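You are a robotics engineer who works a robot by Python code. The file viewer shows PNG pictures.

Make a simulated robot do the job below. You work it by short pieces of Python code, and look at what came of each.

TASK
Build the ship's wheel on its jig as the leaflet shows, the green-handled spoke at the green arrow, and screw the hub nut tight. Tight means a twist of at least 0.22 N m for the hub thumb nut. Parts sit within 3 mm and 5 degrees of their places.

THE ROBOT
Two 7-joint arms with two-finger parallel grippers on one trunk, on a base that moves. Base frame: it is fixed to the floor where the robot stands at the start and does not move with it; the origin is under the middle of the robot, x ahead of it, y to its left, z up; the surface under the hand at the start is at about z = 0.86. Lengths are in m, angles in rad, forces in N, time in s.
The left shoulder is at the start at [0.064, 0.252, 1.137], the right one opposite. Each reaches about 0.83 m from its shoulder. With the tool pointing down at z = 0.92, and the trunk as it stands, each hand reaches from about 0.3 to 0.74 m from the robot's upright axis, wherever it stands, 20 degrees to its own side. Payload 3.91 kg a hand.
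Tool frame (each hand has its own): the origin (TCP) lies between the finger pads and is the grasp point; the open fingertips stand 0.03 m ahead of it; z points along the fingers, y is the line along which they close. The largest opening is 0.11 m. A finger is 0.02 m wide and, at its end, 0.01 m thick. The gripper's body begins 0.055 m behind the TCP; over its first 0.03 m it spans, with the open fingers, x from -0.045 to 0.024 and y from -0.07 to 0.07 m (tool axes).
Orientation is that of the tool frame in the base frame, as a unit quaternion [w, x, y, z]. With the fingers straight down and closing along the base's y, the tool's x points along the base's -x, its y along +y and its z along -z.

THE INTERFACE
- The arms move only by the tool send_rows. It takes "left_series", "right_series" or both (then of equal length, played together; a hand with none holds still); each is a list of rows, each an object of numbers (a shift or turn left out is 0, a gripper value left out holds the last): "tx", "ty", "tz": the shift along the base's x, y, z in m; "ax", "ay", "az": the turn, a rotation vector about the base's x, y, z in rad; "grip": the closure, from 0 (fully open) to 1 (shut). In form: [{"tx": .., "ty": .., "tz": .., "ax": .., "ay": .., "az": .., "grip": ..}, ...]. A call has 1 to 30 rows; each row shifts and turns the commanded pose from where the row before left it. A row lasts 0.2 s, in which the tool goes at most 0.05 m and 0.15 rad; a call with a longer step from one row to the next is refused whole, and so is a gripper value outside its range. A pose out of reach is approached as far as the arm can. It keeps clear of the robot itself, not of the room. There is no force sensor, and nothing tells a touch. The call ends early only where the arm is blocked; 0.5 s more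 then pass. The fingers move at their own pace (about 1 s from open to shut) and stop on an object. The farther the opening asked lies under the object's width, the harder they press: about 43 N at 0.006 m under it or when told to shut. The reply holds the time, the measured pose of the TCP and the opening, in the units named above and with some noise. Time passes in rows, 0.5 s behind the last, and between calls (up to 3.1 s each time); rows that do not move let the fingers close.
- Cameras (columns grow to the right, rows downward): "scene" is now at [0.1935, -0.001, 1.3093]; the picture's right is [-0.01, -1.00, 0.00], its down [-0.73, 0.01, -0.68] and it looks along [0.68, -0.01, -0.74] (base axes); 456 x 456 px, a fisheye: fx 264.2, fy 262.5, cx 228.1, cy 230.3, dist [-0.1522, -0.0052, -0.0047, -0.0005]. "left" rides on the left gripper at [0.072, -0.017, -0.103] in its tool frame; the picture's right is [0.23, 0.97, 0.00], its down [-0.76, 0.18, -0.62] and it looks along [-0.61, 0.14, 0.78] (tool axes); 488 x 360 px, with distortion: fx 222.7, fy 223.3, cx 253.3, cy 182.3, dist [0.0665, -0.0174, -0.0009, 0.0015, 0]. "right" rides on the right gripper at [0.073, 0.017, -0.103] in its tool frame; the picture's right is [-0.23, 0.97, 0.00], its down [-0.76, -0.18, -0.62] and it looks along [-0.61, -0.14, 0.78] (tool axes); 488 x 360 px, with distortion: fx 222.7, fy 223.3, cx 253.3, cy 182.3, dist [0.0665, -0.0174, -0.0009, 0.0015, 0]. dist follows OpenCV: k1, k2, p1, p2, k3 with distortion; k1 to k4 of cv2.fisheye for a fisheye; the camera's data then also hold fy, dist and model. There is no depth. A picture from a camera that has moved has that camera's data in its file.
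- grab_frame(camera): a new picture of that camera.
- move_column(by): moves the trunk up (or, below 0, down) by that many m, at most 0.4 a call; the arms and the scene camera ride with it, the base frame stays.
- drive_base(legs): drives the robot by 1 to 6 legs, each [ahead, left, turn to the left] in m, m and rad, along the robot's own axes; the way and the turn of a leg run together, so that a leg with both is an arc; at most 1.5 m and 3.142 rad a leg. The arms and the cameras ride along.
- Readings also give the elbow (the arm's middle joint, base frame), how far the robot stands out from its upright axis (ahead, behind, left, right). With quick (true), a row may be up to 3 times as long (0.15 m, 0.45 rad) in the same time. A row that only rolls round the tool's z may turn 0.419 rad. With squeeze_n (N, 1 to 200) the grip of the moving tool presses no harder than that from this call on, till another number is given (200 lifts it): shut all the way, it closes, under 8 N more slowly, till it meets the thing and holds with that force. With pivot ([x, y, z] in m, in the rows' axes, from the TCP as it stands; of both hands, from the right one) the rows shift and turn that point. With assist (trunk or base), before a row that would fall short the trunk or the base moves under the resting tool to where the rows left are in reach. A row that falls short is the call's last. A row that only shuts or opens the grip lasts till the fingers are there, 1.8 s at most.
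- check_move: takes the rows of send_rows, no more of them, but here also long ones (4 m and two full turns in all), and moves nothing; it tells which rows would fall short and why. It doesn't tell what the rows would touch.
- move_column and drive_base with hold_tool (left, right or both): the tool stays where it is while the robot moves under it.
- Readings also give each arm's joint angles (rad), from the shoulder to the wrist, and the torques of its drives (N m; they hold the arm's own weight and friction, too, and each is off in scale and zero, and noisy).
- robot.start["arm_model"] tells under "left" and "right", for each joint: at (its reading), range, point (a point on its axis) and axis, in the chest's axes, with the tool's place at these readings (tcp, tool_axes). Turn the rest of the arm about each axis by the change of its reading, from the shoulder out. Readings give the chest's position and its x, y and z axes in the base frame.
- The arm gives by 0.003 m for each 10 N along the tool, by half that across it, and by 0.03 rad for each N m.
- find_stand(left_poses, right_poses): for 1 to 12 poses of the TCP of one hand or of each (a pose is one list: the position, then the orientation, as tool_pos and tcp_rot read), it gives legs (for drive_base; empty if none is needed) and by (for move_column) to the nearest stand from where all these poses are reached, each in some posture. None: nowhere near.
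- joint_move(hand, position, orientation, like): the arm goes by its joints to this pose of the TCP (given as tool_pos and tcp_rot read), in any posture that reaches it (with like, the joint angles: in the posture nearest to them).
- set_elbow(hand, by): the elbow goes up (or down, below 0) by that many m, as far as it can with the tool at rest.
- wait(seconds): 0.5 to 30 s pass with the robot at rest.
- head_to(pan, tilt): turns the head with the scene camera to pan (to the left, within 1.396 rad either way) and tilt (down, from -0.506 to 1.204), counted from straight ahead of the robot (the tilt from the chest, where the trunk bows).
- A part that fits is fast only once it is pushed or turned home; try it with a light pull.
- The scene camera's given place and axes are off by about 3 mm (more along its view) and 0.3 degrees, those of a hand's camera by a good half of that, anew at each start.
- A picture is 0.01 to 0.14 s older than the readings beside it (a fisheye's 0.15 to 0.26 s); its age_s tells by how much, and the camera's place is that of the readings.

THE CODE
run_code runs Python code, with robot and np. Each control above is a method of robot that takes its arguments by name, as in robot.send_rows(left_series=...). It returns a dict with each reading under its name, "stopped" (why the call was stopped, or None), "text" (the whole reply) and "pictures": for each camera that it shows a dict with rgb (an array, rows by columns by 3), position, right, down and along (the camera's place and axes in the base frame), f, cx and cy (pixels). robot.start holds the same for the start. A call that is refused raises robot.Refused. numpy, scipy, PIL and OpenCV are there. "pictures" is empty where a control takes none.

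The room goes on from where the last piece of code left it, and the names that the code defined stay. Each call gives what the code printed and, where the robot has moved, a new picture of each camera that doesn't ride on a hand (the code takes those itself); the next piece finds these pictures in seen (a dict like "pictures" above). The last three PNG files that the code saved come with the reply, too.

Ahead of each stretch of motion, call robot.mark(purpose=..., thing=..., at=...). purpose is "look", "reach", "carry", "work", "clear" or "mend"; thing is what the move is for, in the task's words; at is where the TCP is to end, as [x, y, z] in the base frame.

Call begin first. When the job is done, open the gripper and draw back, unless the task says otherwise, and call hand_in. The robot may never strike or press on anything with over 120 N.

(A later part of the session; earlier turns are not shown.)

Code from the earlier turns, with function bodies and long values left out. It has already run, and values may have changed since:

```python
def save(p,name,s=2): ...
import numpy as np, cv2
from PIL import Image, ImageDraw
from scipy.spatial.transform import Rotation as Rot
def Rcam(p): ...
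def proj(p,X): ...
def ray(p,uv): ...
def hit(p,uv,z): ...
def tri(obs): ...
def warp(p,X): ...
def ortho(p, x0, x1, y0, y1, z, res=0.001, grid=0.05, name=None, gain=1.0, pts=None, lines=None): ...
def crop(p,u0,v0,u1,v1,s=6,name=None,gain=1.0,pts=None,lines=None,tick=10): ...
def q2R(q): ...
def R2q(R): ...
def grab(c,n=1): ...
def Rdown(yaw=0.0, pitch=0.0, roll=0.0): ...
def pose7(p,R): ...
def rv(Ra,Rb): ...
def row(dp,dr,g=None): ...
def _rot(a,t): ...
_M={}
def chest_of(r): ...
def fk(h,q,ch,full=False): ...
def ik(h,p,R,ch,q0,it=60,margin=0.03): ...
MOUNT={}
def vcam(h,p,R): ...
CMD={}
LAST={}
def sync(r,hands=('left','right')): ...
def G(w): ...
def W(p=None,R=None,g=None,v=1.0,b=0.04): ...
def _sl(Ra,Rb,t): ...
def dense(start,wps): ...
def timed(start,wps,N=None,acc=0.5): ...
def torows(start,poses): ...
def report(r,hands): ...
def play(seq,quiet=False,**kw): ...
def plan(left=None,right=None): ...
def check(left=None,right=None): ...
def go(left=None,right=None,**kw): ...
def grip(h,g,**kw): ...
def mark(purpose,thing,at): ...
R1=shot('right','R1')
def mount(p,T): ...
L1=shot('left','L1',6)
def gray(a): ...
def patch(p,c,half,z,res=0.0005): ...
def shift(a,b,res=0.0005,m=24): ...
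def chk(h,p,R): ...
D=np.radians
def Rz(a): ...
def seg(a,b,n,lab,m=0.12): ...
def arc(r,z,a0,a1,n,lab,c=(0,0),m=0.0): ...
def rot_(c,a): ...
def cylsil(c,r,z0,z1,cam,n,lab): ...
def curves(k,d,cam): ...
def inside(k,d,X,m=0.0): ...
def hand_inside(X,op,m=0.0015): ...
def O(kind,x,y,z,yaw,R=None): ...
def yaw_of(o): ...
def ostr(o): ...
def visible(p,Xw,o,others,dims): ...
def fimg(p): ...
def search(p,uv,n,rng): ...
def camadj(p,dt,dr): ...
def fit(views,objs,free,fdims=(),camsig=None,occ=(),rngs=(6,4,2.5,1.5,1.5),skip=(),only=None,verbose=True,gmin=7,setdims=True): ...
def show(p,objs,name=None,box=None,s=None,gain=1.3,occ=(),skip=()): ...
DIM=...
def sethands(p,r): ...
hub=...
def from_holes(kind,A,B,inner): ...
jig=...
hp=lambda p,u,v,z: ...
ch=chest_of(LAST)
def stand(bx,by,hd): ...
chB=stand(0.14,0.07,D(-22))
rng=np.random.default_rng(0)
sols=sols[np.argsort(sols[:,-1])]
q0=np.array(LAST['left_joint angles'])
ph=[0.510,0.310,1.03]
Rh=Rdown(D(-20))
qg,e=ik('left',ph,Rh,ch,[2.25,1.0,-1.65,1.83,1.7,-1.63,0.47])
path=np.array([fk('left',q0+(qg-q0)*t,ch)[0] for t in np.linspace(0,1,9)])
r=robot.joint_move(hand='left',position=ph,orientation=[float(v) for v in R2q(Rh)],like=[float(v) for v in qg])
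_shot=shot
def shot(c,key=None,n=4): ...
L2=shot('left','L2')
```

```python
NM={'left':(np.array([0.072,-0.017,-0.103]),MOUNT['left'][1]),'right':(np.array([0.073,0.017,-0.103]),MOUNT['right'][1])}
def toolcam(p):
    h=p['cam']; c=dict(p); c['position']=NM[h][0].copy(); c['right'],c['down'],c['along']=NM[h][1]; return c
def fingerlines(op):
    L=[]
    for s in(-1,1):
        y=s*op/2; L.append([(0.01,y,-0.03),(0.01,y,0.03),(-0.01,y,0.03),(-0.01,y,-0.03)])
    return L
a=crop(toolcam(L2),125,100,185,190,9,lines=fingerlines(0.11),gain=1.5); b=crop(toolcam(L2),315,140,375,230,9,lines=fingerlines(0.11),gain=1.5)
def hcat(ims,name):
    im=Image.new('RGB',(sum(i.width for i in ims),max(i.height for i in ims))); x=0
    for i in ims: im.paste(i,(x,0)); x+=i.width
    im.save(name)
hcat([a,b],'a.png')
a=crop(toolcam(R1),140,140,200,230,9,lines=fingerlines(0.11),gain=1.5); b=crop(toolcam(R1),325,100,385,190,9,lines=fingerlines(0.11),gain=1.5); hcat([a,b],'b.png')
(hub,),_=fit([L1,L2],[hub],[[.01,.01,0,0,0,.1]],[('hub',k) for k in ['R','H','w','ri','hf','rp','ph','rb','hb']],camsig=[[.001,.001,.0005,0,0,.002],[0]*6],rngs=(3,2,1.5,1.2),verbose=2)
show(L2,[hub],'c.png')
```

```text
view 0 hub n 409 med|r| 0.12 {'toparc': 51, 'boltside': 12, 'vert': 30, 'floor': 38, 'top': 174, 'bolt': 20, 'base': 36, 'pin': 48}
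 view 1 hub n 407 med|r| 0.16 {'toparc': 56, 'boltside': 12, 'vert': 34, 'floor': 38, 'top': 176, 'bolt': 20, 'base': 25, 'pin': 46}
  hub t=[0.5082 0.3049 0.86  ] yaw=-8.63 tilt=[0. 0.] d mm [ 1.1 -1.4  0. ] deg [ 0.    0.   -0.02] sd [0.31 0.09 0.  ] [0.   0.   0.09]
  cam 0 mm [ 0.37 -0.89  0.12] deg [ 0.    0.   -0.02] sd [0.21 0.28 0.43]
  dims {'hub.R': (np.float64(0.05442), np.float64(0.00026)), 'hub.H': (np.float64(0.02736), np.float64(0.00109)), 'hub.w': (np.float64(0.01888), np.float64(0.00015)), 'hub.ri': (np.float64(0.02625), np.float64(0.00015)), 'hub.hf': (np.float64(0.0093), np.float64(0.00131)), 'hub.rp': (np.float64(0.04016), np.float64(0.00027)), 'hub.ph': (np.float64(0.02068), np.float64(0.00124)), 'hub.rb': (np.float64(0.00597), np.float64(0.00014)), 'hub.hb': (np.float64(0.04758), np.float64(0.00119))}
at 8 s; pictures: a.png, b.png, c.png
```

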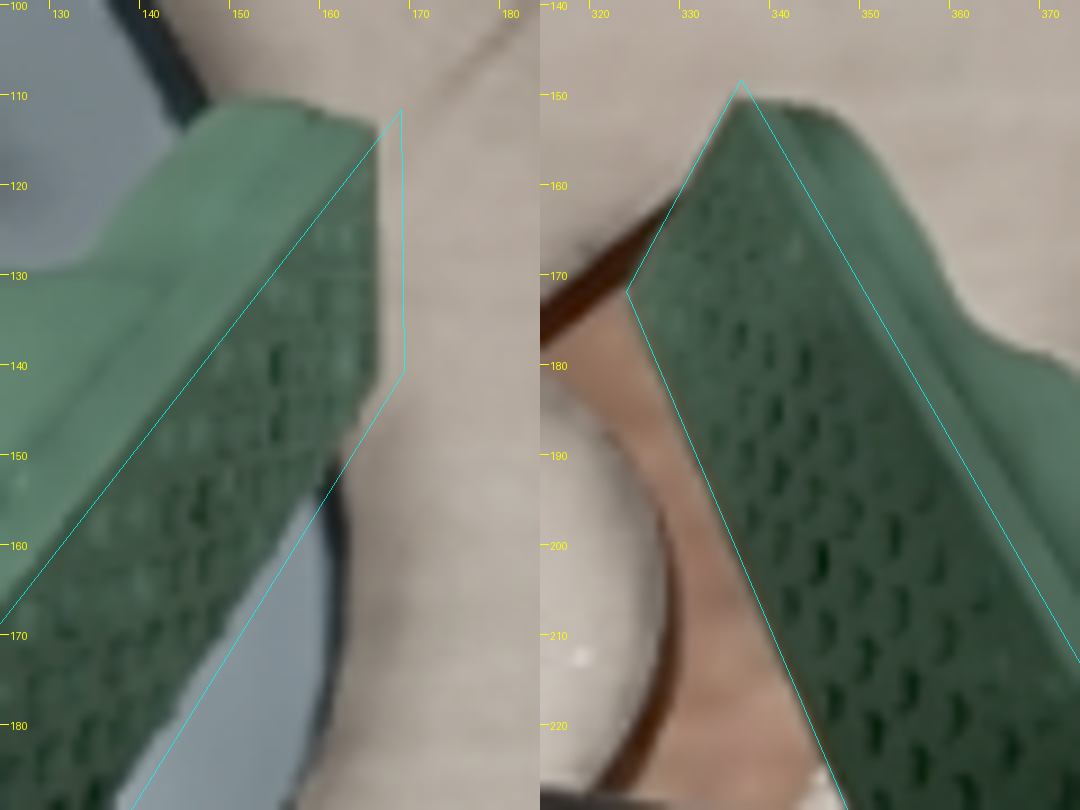

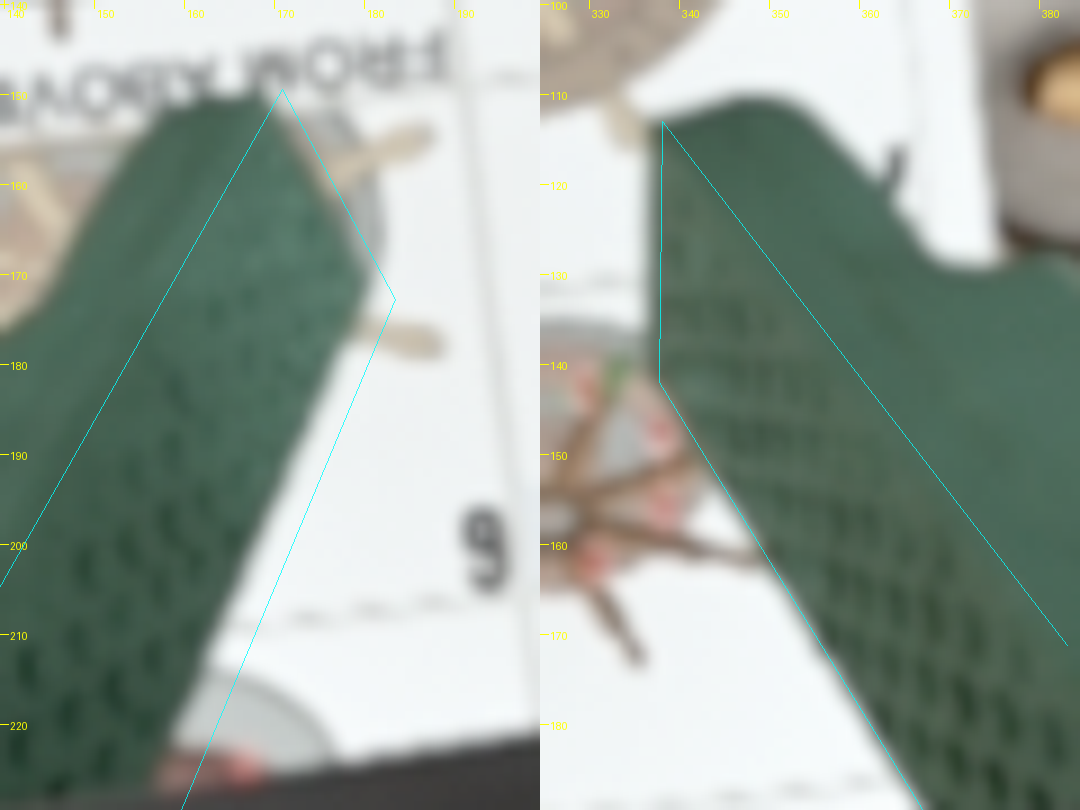

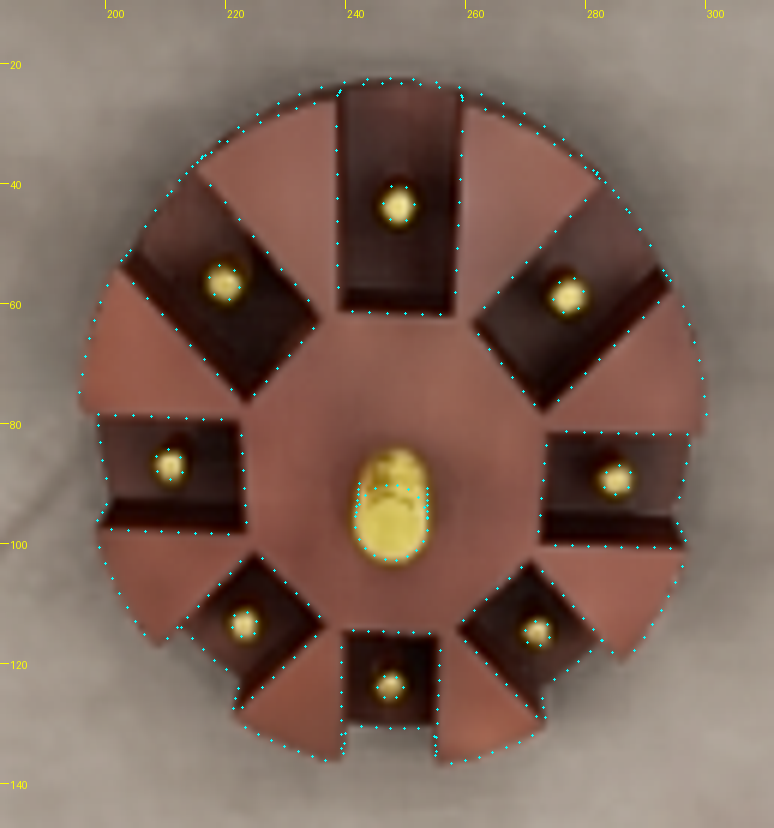

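```python
DIM['hub'].update(H=0.029,hf=0.011,ph=0.0225,hb=0.050)
S2=shot('scene','S2',8)
Sx=camadj(S2,np.array([-0.003,-0.002,-0.001]),np.zeros(3))
(hub,),vs=fit([L1,L2,Sx],[hub],[[.01,.01,0,0,0,.1]],[('hub',k) for k in ['R','H','w','ri','hf','rp','ph','hb']],camsig=[[.001,.001,.0005,0,0,.002],[0]*6,[.005,.005,.005,0,0,0]],rngs=(3,2,1.5,1.2),verbose=2)
hcat([show(vs[2],[hub]),crop(vs[2],62,224,126,292,10,gain=1.6)],'c.png')
```

```text
view 0 hub n 408 med|r| 0.11 {'toparc': 51, 'boltside': 12, 'vert': 29, 'floor': 38, 'top': 174, 'bolt': 20, 'base': 36, 'pin': 48}
 view 1 hub n 409 med|r| 0.17 {'toparc': 56, 'boltside': 12, 'vert': 34, 'floor': 38, 'top': 176, 'bolt': 20, 'base': 26, 'pin': 47}
 view 2 hub n 389 med|r| 0.21 {'toparc': 56, 'boltside': 12, 'vert': 28, 'floor': 14, 'top': 169, 'bolt': 19, 'base': 44, 'pin': 47}
  hub t=[0.5086 0.3048 0.86  ] yaw=-8.62 tilt=[0. 0.] d mm [ 0.4 -0.1  0. ] deg [0.   0.   0.01] sd [0.2  0.08 0.  ] [0.   0.   0.09]
  cam 0 mm [ 0.31 -0.7   0.17] deg [ 0.    0.   -0.01] sd [0.2  0.24 0.42]
  cam 2 mm [ 2.21 -0.77 -4.33] deg [0. 0. 0.] sd [1.21 1.15 1.71]
  dims {'hub.R': (np.float64(0.05482), np.float64(0.00017)), 'hub.H': (np.float64(0.02595), np.float64(0.00065)), 'hub.w': (np.float64(0.01896), np.float64(0.00013)), 'hub.ri': (np.float64(0.0264), np.float64(0.00012)), 'hub.hf': (np.float64(0.0074), np.float64(0.00089)), 'hub.rp': (np.float64(0.04029), np.float64(0.00023)), 'hub.ph': (np.float64(0.01962), np.float64(0.00077)), 'hub.hb': (np.float64(0.0465), np.float64(0.00081))}
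at 8 s; pictures: c.png
```

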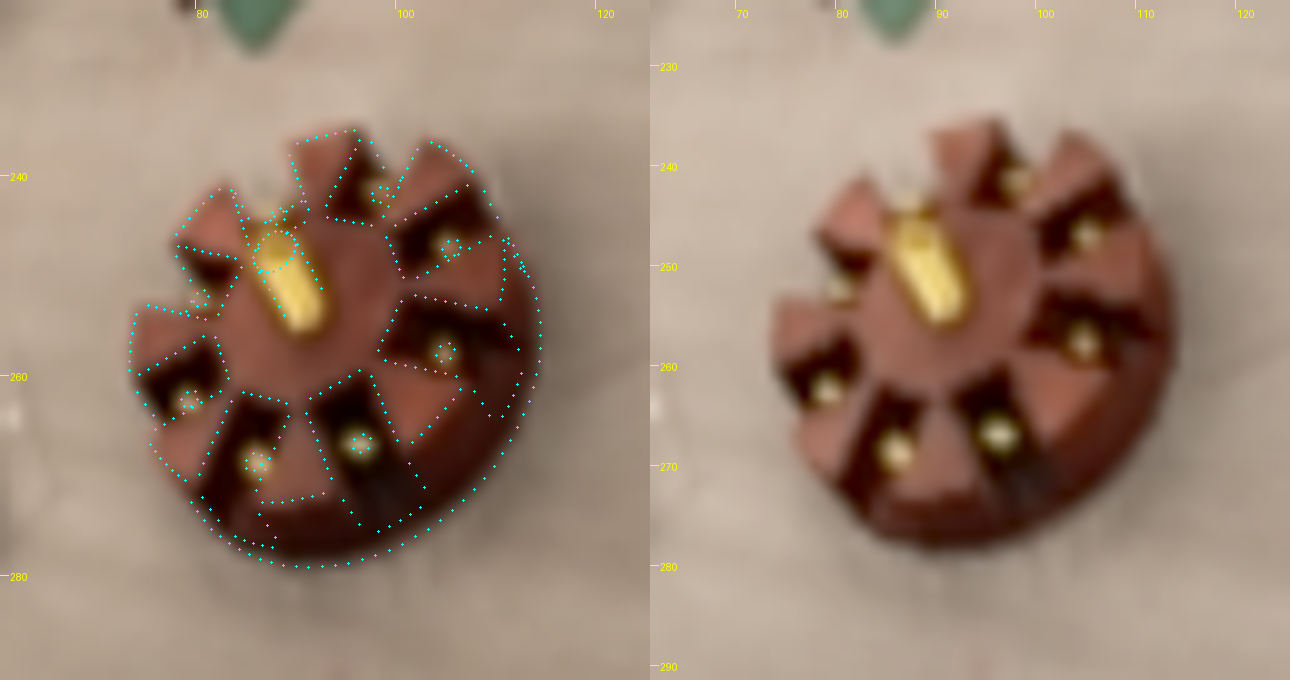

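```python
pg=[0.5086,0.3050,0.925]
mark('reach','hub',pg)
go(left=[W([0.5086,0.305,0.97],g=G(0.05)),W(pg,g=G(0.034),v=0.6)])
L3=shot('left','L3'); print(mount(L3,L3['tool'])[0],mount(L3,L3['cmd'])[0])
(h2,),_=fit([L3],[hub],[[.003,.003,.004,0,0,.03]],rngs=(5,3,2,1.5),verbose=2,skip=['base','bolt','boltside'])
show(L3,[h2],'a.png',box=(110,0,400,230),s=4)
```

```text
left t=9.0 pos [0.5076 0.3057 0.926 ] err mm [-1.   0.7  1. ] deg [ 0.32 -0.17  0.08] open 0.0342 q [ 2.03  0.97 -1.64  1.79  1.55 -1.5   0.48] tq [16.77, 0.15, 7.1, -0.2, 0.07, -0.14, -0.04]
[ 0.0717 -0.017  -0.1038] [ 0.0729 -0.0174 -0.1046]
 view 0 hub n 18 med|r| 0.41 {'toparc': 3, 'vert': 1, 'floor': 3, 'top': 9, 'pin': 2}
  hub t=[0.5091 0.306  0.8632] yaw=-7.90 tilt=[0. 0.] d mm [0.5 1.2 3.2] deg [0.   0.   0.72] sd [0.72 0.51 1.43] [0.   0.   0.51]
at 9 s; pictures: scene, a.png
```

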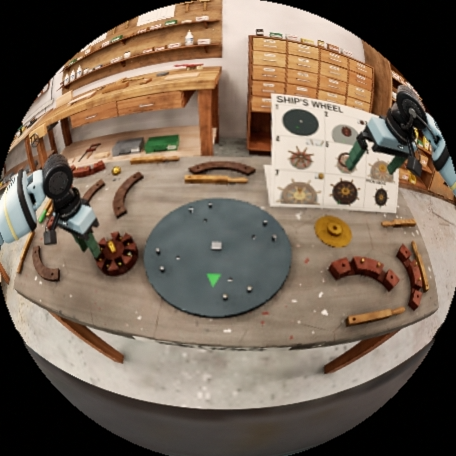

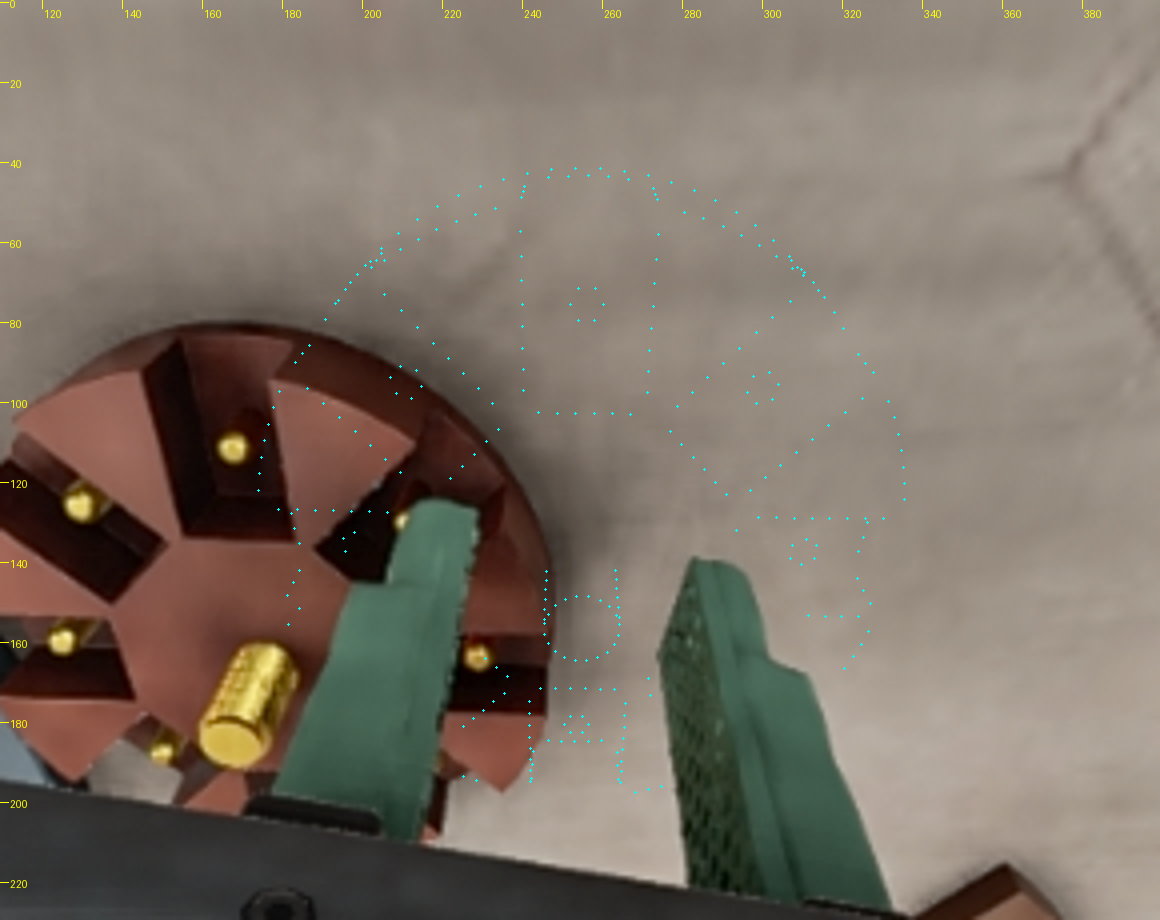

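```python
print(LAST['text'])
S3=shot('scene','S3',6); L3=shot('left','L3')
Image.fromarray(L3['rgb']).resize((1464,1080),Image.LANCZOS).save('a.png')
crop(S3,0,160,170,300,7,name='b.png')
c=hit(L3,(175,167),0.886); print(c)
h2=O('hub',c[0],c[1],0.86,D(-8.6))
(h2,),_=fit([L3],[h2],[[.006,.006,.004,0.02,0.02,.1]],rngs=(8,6,4,3,2,1.5),verbose=2,skip=['base'])
show(L3,[h2],'c.png')
```

```text
clock: 9.0
left_tool_pos: [0.5076, 0.3057, 0.926]
left_tcp_rot: [0.001, 0.173, 0.985, 0.003]
left_opening: 0.0342
left_joint angles: [2.032, 0.967, -1.639, 1.789, 1.55, -1.503, 0.475]
left_joint torques: [16.77, 0.15, 7.1, -0.2, 0.07, -0.14, -0.04]
left_elbow: [0.2766, 0.508, 1.1343]
right_tool_pos: [0.561, -0.288, 1.0999]
right_tcp_rot: [0.191, -0.043, 0.981, 0.009]
right_opening: 0.11
right_joint angles: [2.239, 0.937, -1.428, 1.78, -1.651, 1.567, -2.388]
right_joint torques: [15.94, -0.33, 9.54, -1.49, -0.24, -0.12, 0.02]
right_elbow: [0.2793, -0.5059, 1.1886]
left joints allow a turn about the tool's z of: [3.316, -2.443]
trunk travel left (down, up): [-0.4, 0.114]
robot x, y, heading: [0.0041, 0.0015, 0.001]
stands out: [0.586, 0.29, 0.579, 0.574]
chest position: [0.0467, 0.0001, 1.1486]
chest axes: [[0.8945, 0.0, -0.4471], [0.0, 1.0, -0.0001], [0.4471, 0.0001, 0.8945]]
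head pan, tilt: [-0.012, 0.826]
[0.5257347  0.24172119 0.886     ]
 view 0 hub n 199 med|r| 0.18 {'toparc': 31, 'boltside': 6, 'vert': 26, 'floor': 19, 'top': 90, 'bolt': 5, 'pin': 22}
  hub t=[0.5245 0.2436 0.8614] yaw=-9.43 tilt=[-0.07  0.14] d mm [-1.3  1.9  1.4] deg [-0.14 -0.07 -0.83] sd [0.21 0.21 0.28] [0.24 0.32 0.14]
at 9 s; pictures: a.png, b.png, c.png
```

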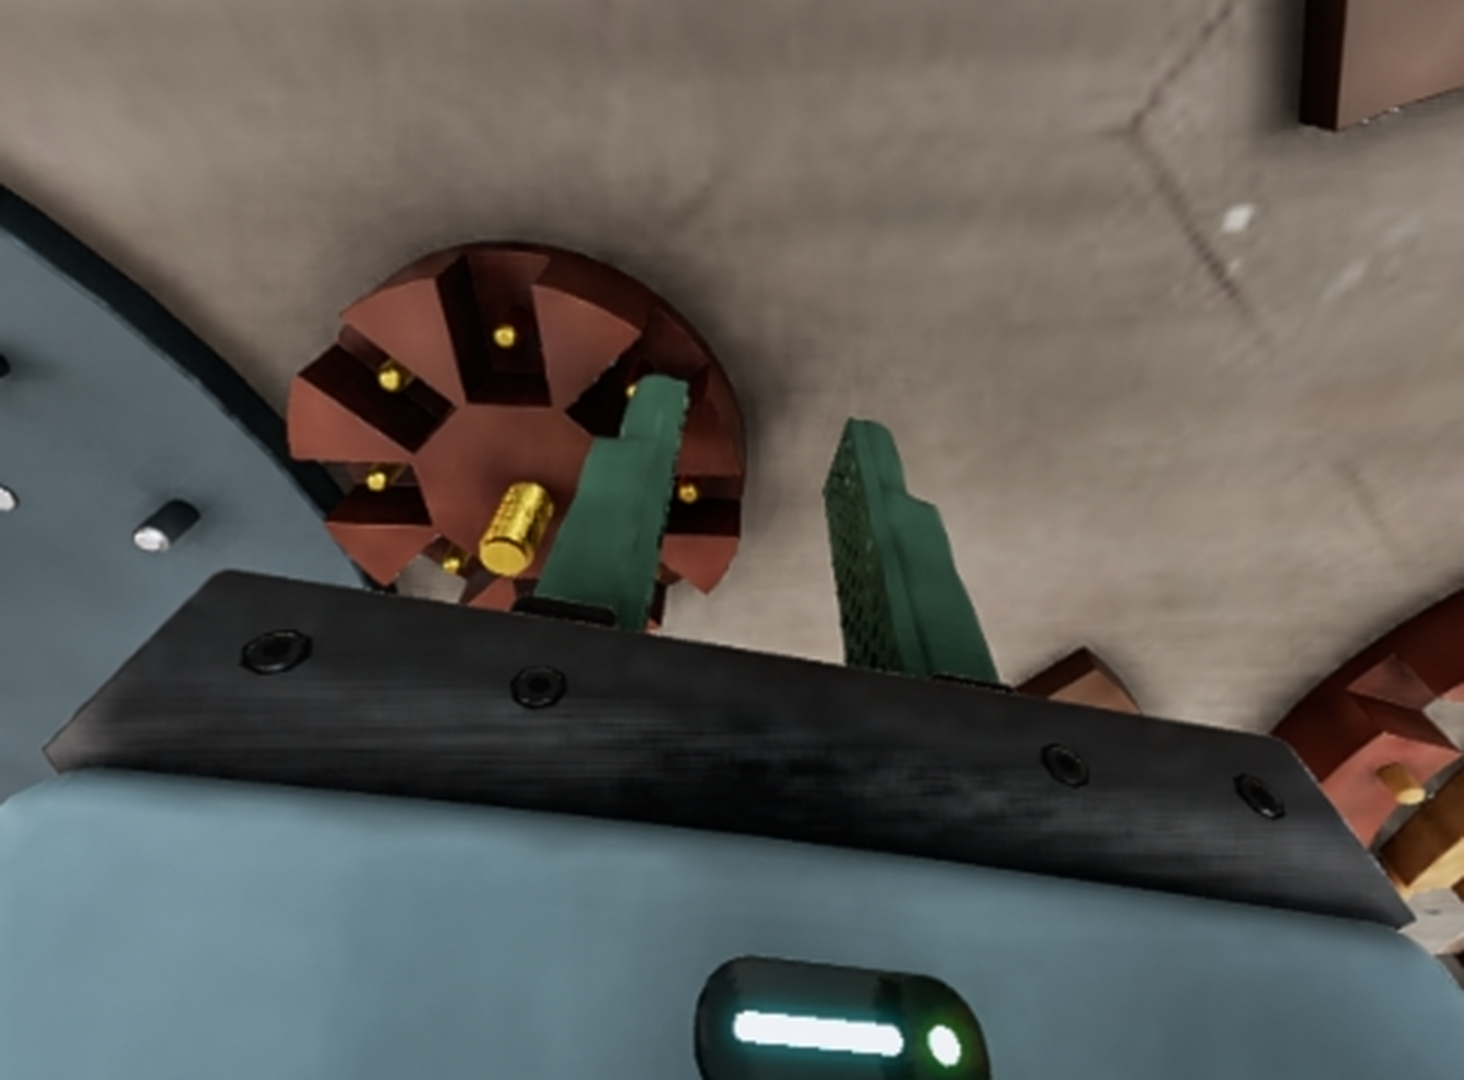

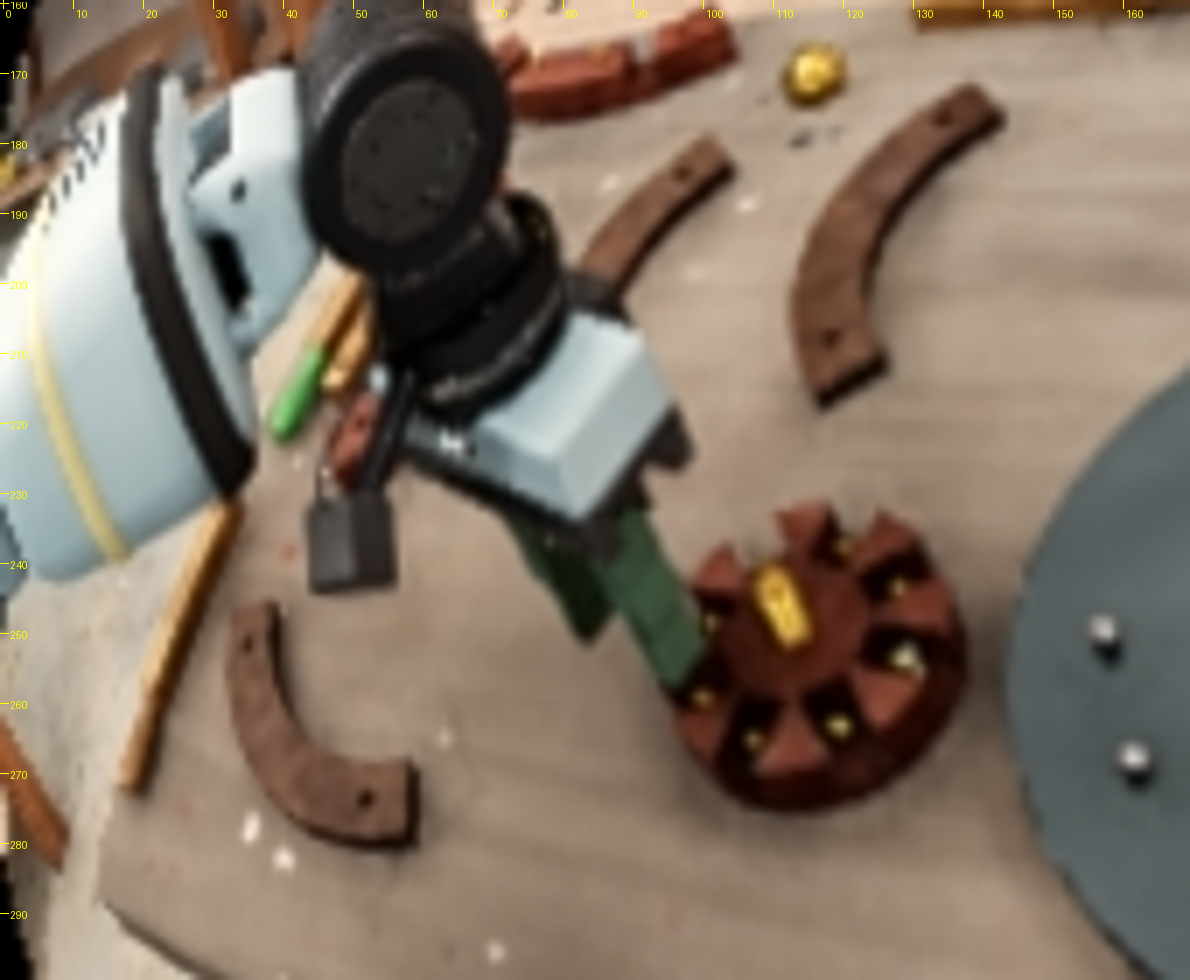

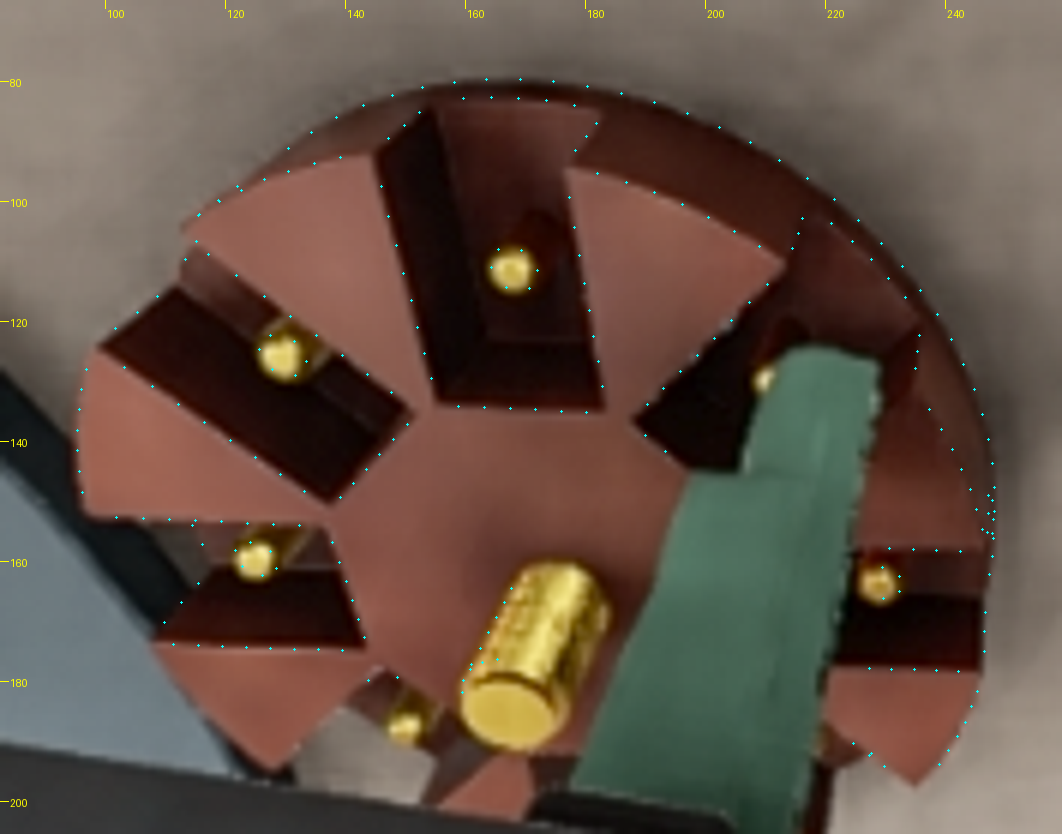

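```python
hub=O('hub',0.5245,0.2436,0.8614,D(-9.43))
pg=np.array([0.5245,0.2440,0.923])
mark('mend','hub',pg)
c=CMD['left'][0]
go(left=[W(c+[0,0,0.035],v=0.7,b=0.018),W([pg[0],pg[1],0.96],v=0.7,b=0.018),W(pg,v=0.5)])
L4=shot('left','L4'); print(mount(L4,L4['tool'])[0],mount(L4,L4['cmd'])[0])
(h2,),_=fit([L4],[hub],[[.003,.003,.004,0,0,.03]],rngs=(5,3,2,1.5),verbose=2,skip=['base'])
show(L4,[h2],'a.png',box=(110,0,400,230),s=4)
```

```text
left t=10.3 pos [0.5236 0.243  0.9225] err mm [-0.9 -1.  -0.5] deg [ 0.32 -0.17  0.08] open 0.0342 q [ 2.04  0.8  -1.64  1.73  1.56 -1.5   0.58] tq [17.77, 0.34, 7.13, -0.19, 0.02, 0.04, -0.06]
[ 0.0714 -0.0168 -0.1045] [ 0.072  -0.0188 -0.1038]
 view 0 hub n 271 med|r| 0.23 {'toparc': 36, 'boltside': 10, 'vert': 29, 'floor': 25, 'top': 118, 'bolt': 20, 'pin': 33}
  hub t=[0.5251 0.244  0.8604] yaw=-9.27 tilt=[0. 0.] d mm [ 0.6  0.4 -1. ] deg [0.   0.   0.16] sd [0.1  0.06 0.21] [0.   0.   0.09]
at 10 s; pictures: scene, a.png
```

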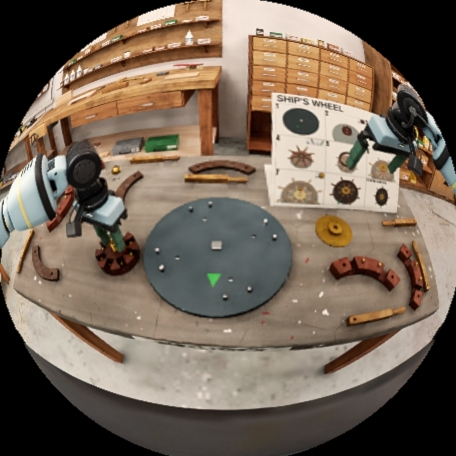

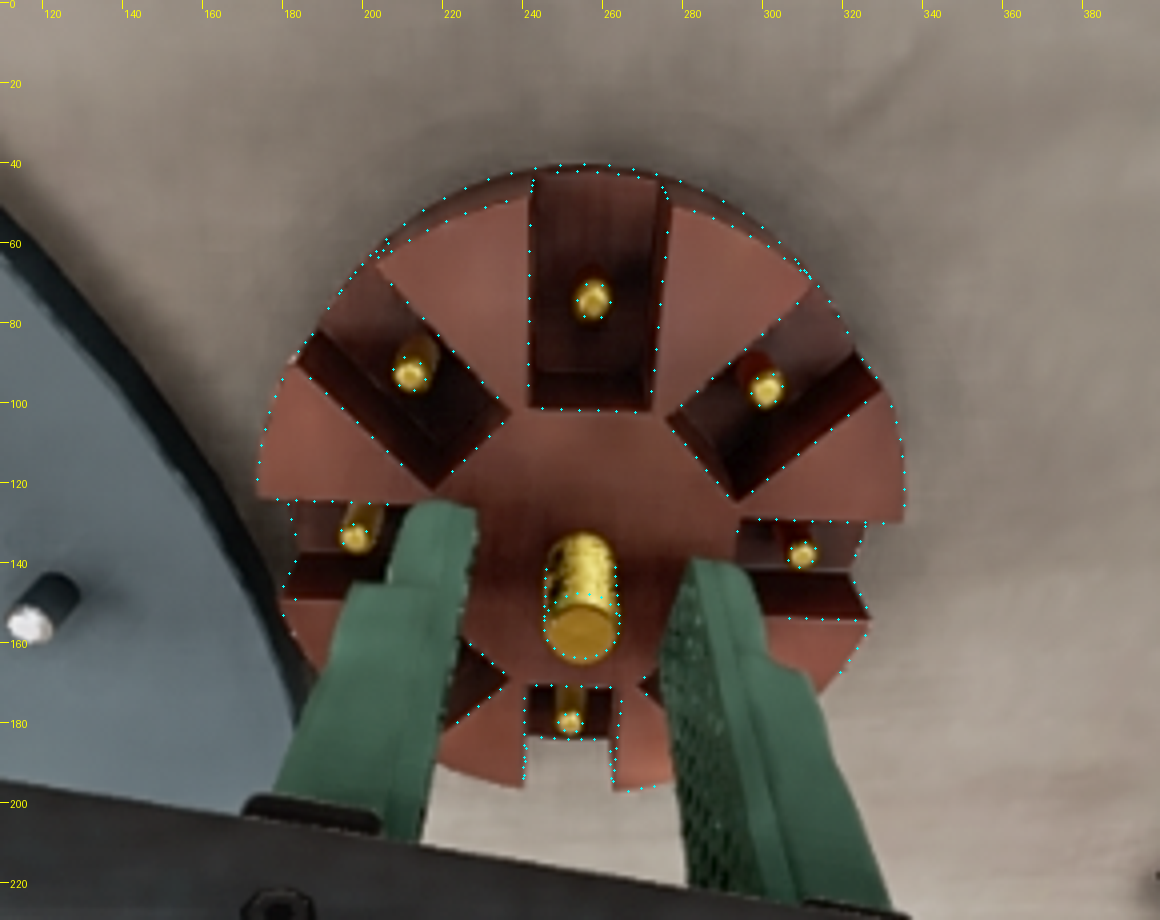

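```python
hub=h2
c=CMD['left'][0]
mark('reach','hub',c+[0,0,-0.0035])
r=play({'left':[[c+[0.0003,0.0003,-0.002],CMD['left'][1],G(0.024)],[c+[0.0006,0.0006,-0.0035],CMD['left'][1],G(0.016)]]},quiet=True)
r=grip('left',1.0)
assert 0.007<r['left_opening']<0.014
c=CMD['left'][0]; dy=D(-3.5)-yaw_of(hub)
ph=np.array([0.543,0.019,c[2]+0.030]); Rh=Rz(dy)@CMD['left'][1]
mark('carry','hub',ph)
go(left=[W(c+[0,0,0.05],v=0.6,b=0.03),W([ph[0],ph[1],c[2]+0.05],Rh,b=0.02),W(ph,v=0.4)])
L5=shot('left','L5'); print(mount(L5,L5['tool'])[0],mount(L5,L5['cmd'])[0])
h5=O('hub',ph[0],ph[1],0.8904,D(-3.5))
(h5,j5),_=fit([L5],[h5,jig],[[.003,.003,.004,0.02,0.02,.03],[.003,.003,.004,0,0,.01]],rngs=(5,3,2,1.5),verbose=2,skip=['base'])
show(L5,[h5,j5],'a.png',box=(0,0,488,240),s=3)
```

```text
left t=11.7 pos [0.5244 0.2456 0.9203] err mm [-0.7  1.   0.8] deg [ 0.21 -0.15  0.08] open 0.0105 q [ 2.03  0.81 -1.64  1.73  1.55 -1.5   0.58] tq [17.53, 0.44, 6.57, -0.15, 0.06, -0.08, -0.04]
left t=13.7 pos [0.5425 0.0198 0.9481] err mm [-0.5  0.8 -1.4] deg [-0.09  0.24 -0.02] open 0.0105 q [ 2.08  0.2  -1.62  1.38  1.62 -1.54  0.92] tq [21.39, 0.34, 7.12, -0.75, 0.06, 0.05, -0.09]
[ 0.0723 -0.0178 -0.1042] [ 0.0726 -0.0169 -0.1031]
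 view 0 hub n 239 med|r| 0.20 {'toparc': 42, 'vert': 23, 'floor': 24, 'top': 115, 'bolt': 4, 'pin': 31}
 view 0 jig n 160 med|r| 0.17 {'pin': 30, 'screw': 24, 'pinside': 17, 'disc': 77, 'arrow': 12}
  hub t=[0.5428 0.0185 0.8892] yaw=-3.87 tilt=[0.31 0.35] d mm [-0.2 -0.5 -1.2] deg [-0.35  0.3  -0.37] sd [0.16 0.1  0.19] [0.22 0.29 0.11]
  jig t=[0.5433 0.0198 0.8635] yaw=176.16 tilt=[0. 0.] d mm [0.3 1.1 3.5] deg [ 0.    0.   -0.34] sd [0.09 0.09 0.11] [0.   0.   0.07]
at 14 s; pictures: scene, a.png
```

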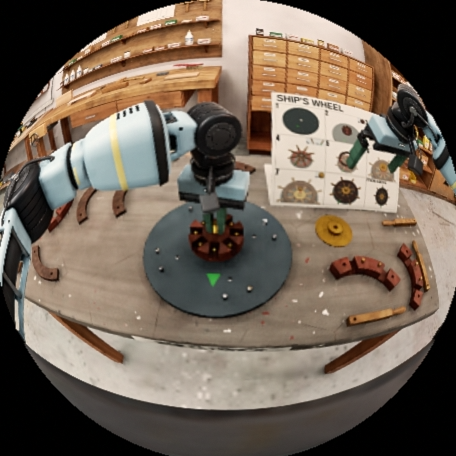

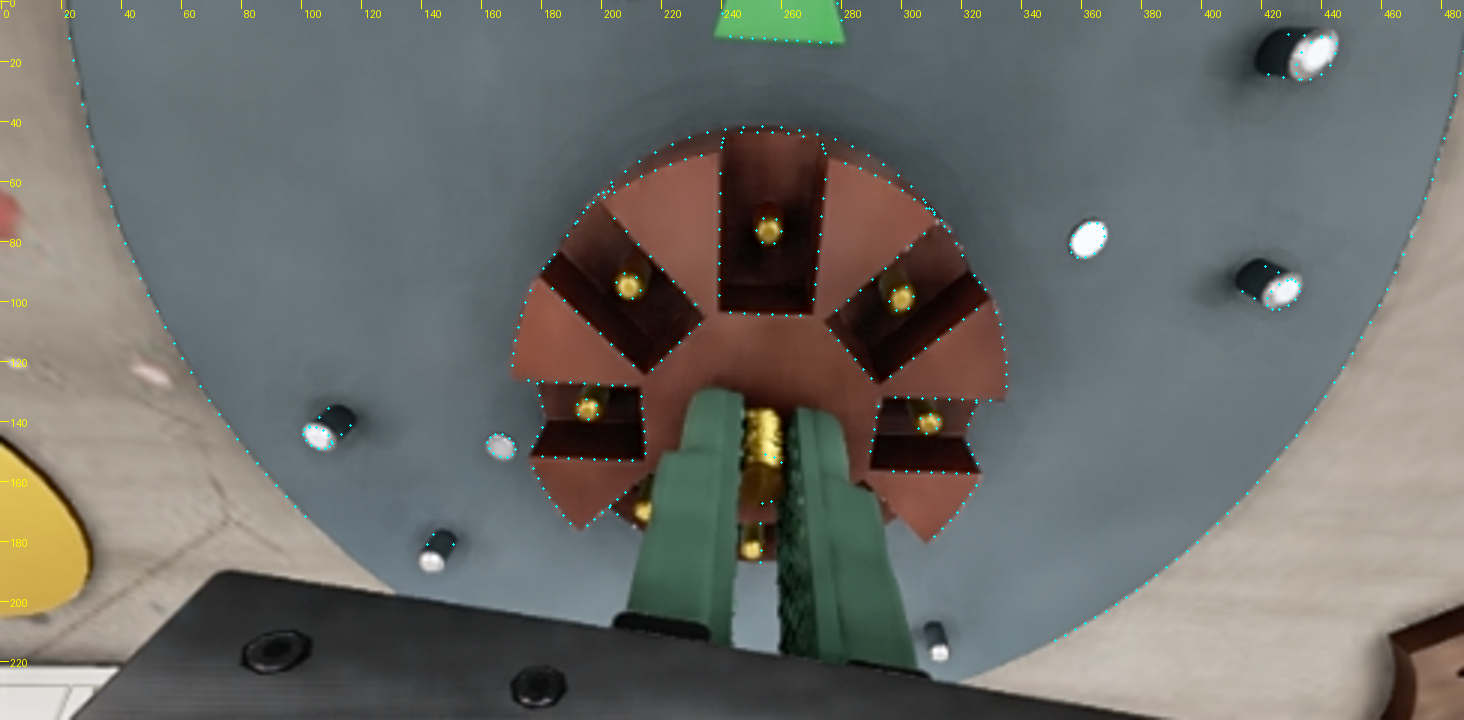

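```python
DIM['jig'].update(H=0.0115,ph=0.0255,hs=0.0195,pr=0.0034,pr2=0.0036)
jig=dict(j5,t=np.array([0.5433,0.0195,0.86]))
cs=[.0008,.0008,.0008,.001,.001,.002]
hA=O('hub',0.5086,0.3048,0.86,D(-8.62)); hA['views']=[0,1]; hB=dict(hub,views=[2,3]); hC=dict(h5,views=[4])
(jig,hA,hB,hC),vs=fit([L1,L2,L3,L4,L5],[jig,hA,hB,hC],[[.003,.003,.003,0,0,.01],[.003,.003,.001,0,0,.01],[.003,.003,.001,0,0,.01],[.003,.003,.003,.01,.01,.01]],
  [('jig',k) for k in ['R','H','a0','dp','rp','pr','pr2','ph','sr','rs','hs','aj']]+[('hub',k) for k in ['R','H','w','ri','hf','rp','ph','hb']],camsig=[cs]*5,rngs=(2.5,2,1.5),skip=[])
show(vs[4],[jig,hC],'a.png',box=(244,0,488,130),s=5); show(vs[3],[jig,hB],'b.png',box=(0,0,244,200),s=5)
print(hC['t']-jig['t'])
```

```text
view 0 jig n 172 med|r| 0.20 
 view 0 hub n 410 med|r| 0.11 
 view 1 jig n 139 med|r| 0.20 
 view 1 hub n 412 med|r| 0.17 
 view 2 jig n 28 med|r| 0.17 
 view 2 hub n 230 med|r| 0.17 
 view 3 jig n 87 med|r| 0.24 
 view 3 hub n 290 med|r| 0.22 
 view 4 jig n 167 med|r| 0.14 
 view 4 hub n 260 med|r| 0.19 
  jig t=[0.5433 0.0195 0.8605] yaw=176.25 tilt=[0. 0.] d mm [ 0.  -0.   0.5] deg [0.  0.  0.1] sd [0.49 0.66 0.65] [0.   0.   0.34]
  hub t=[0.5085 0.3047 0.8599] yaw=-8.62 tilt=[0. 0.] d mm [-0.1 -0.1 -0.1] deg [0. 0. 0.] sd [0.47 0.45 0.78] [0.  0.  0.1]
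  hub t=[0.5247 0.2443 0.8604] yaw=-9.33 tilt=[0. 0.] d mm [-0.3  0.3  0. ] deg [ 0.    0.   -0.06] sd [0.46 0.42 0.57] [0.  0.  0.1]
  hub t=[0.5429 0.0182 0.8898] yaw=-3.91 tilt=[0.47 0.36] d mm [ 0.1 -0.2  0.6] deg [-0.01  0.16 -0.05] sd [0.51 0.64 0.67] [0.21 0.23 0.13]
  cam 0 mm [ 0.14 -0.59  0.35] deg [-0.02 -0.   -0.02] sd [0.49 0.51 0.56]
  cam 1 mm [-0.15 -0.09  0.1 ] deg [-0.01 -0.    0.02] sd [0.45 0.47 0.49]
  cam 2 mm [ 0.16  0.57 -0.87] deg [0.01 0.01 0.05] sd [0.44 0.46 0.48]
  cam 3 mm [-0.29  0.29 -0.21] deg [ 0.02 -0.01 -0.02] sd [0.41 0.43 0.46]
  cam 4 mm [ 0.16 -0.18  0.59] deg [-0.01 -0.01 -0.05] sd [0.45 0.64 0.48]
  dims {'jig.R': (np.float64(0.15948), np.float64(0.00042)), 'jig.H': (np.float64(0.01155), np.float64(0.00026)), 'jig.a0': (np.float64(0.0681), np.float64(0.00026)), 'jig.dp': (np.float64(0.19163), np.float64(0.00075)), 'jig.rp': (np.float64(0.12491), np.float64(0.00036)), 'jig.pr': (np.float64(0.00372), np.float64(9e-05)), 'jig.pr2': (np.float64(0.0039), np.float64(9e-05)), 'jig.ph': (np.float64(0.02436), np.float64(0.00031)), 'jig.sr': (np.float64(0.00381), np.float64(0.00016)), 'jig.rs': (np.float64(0.08485), np.float64(0.00036)), 'jig.hs': (np.float64(0.01807), np.float64(0.00054)), 'jig.aj': (np.float64(0.39431), np.float64(0.00602)), 'hub.R': (np.float64(0.05484), np.float64(0.00017)), 'hub.H': (np.float64(0.0259), np.float64(0.0004)), 'hub.w': (np.float64(0.01906), np.float64(9e-05)), 'hub.ri': (np.float64(0.02643), np.float64(0.0001)), 'hub.hf': (np.float64(0.0074), np.float64(0.00048)), 'hub.rp': (np.float64(0.03973), np.float64(0.00017)), 'hub.ph': (np.float64(0.02042), np.float64(0.00047)), 'hub.hb': (np.float64(0.04657), np.float64(0.00052))}
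[-0.00041484 -0.00126944  0.02923475]
at 14 s; pictures: a.png, b.png
```

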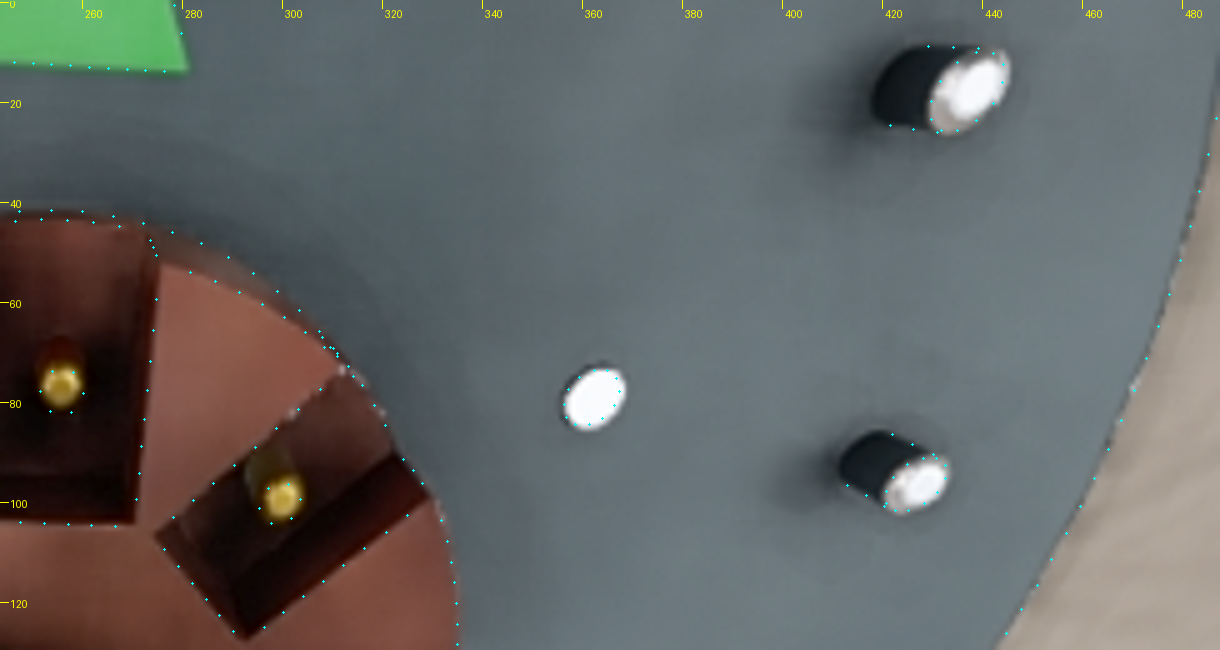

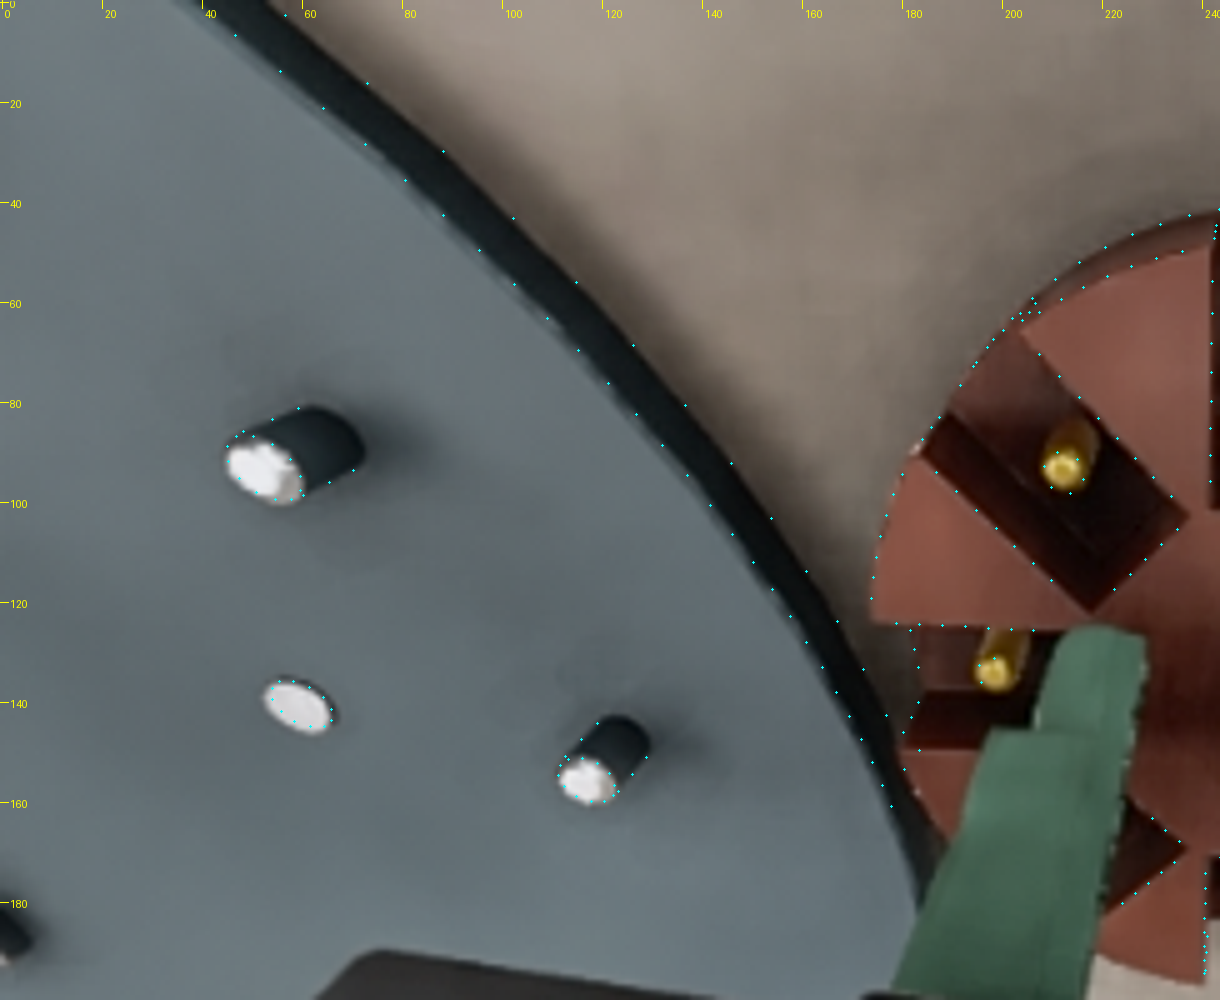

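```python
DIM['jig'].update(R=0.1597,H=0.0118,aj=D(22.5),dp=D(11),rp=0.125,rs=0.085,sr=0.004,hs=0.018)
DIM['hub'].update(R=0.055,H=0.026,hf=0.0078,w=0.019,rp=0.040,ph=0.0205,hb=0.0467)
jig=O('jig',0.5433,0.0195,0.86,D(176.3)); ZJ=0.872
def inhand(o,p):
    "pose of a held part in the camera's frame"
    A=Rcam(p); return dict(kind=o['kind'],t=A@(o['t']-p['position']),R=A@o['R'])
def outhand(o,p):
    A=Rcam(p); return dict(kind=o['kind'],t=A.T@o['t']+p['position'],R=A.T@o['R'])
def rel(o,j):
    return np.round(j['R'].T@(o['t']-j['t'])*1e3,2),np.round(np.degrees(Rot.from_matrix(j['R'].T@o['R']).as_euler('xyz')),2)
held=inhand(hC,vs[4])
c=CMD['left'][0]; Rn=Rot.from_rotvec(D([0.25,-0.3,0.15])).as_matrix()
arm=np.array([0,0,-0.059]); corr=np.array([0.0004,0.0013,0])-(Rn@arm-arm)
mark('carry','hub',c+corr+[0,0,-0.0155])
go(left=[W(c+corr+[0,0,-0.006],Rn@CMD['left'][1],v=0.15,b=0.002),W(c+corr+[0,0,-0.0155],v=0.06)])
L6=shot('left','L6')
(h6,j6),_=fit([L6],[outhand(held,L6),jig],[[.003,.003,.004,0.02,0.02,.03],[.003,.003,.004,0,0,.01]],rngs=(5,3,2,1.5),skip=['base'])
print(rel(h6,j6)); print(L6['position']-L5['position'])
show(L6,[h6,j6],'a.png',box=(0,0,488,240),s=3)
```

```text
left t=15.0 pos [0.5424 0.0202 0.9339] err mm [-0.7  0.2 -0.1] deg [ 0.16 -0.1  -0.06] open 0.0105 q [ 2.06  0.2  -1.63  1.38  1.59 -1.52  0.93] tq [21.47, -0.4, 6.86, -0.7, -0.01, -0.09, 0.01]
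 view 0 hub n 237 med|r| 0.22 
 view 0 jig n 148 med|r| 0.25 
  hub t=[0.5437 0.0205 0.8747] yaw=-3.83 tilt=[ 0.17 -0.14] d mm [ 0.1  0.  -0.4] deg [0.08 0.09 0.09] sd [0.16 0.11 0.2 ] [0.24 0.28 0.11]
  jig t=[0.5435 0.0203 0.8604] yaw=176.39 tilt=[0. 0.] d mm [0.2 0.8 0.4] deg [0.   0.   0.09] sd [0.08 0.1  0.11] [0.   0.   0.06]
(array([-0.17, -0.25, 14.21]), array([  0.13,   0.18, 179.78]))
[-0.0003  0.0009 -0.0146]
at 15 s; pictures: scene, a.png
```

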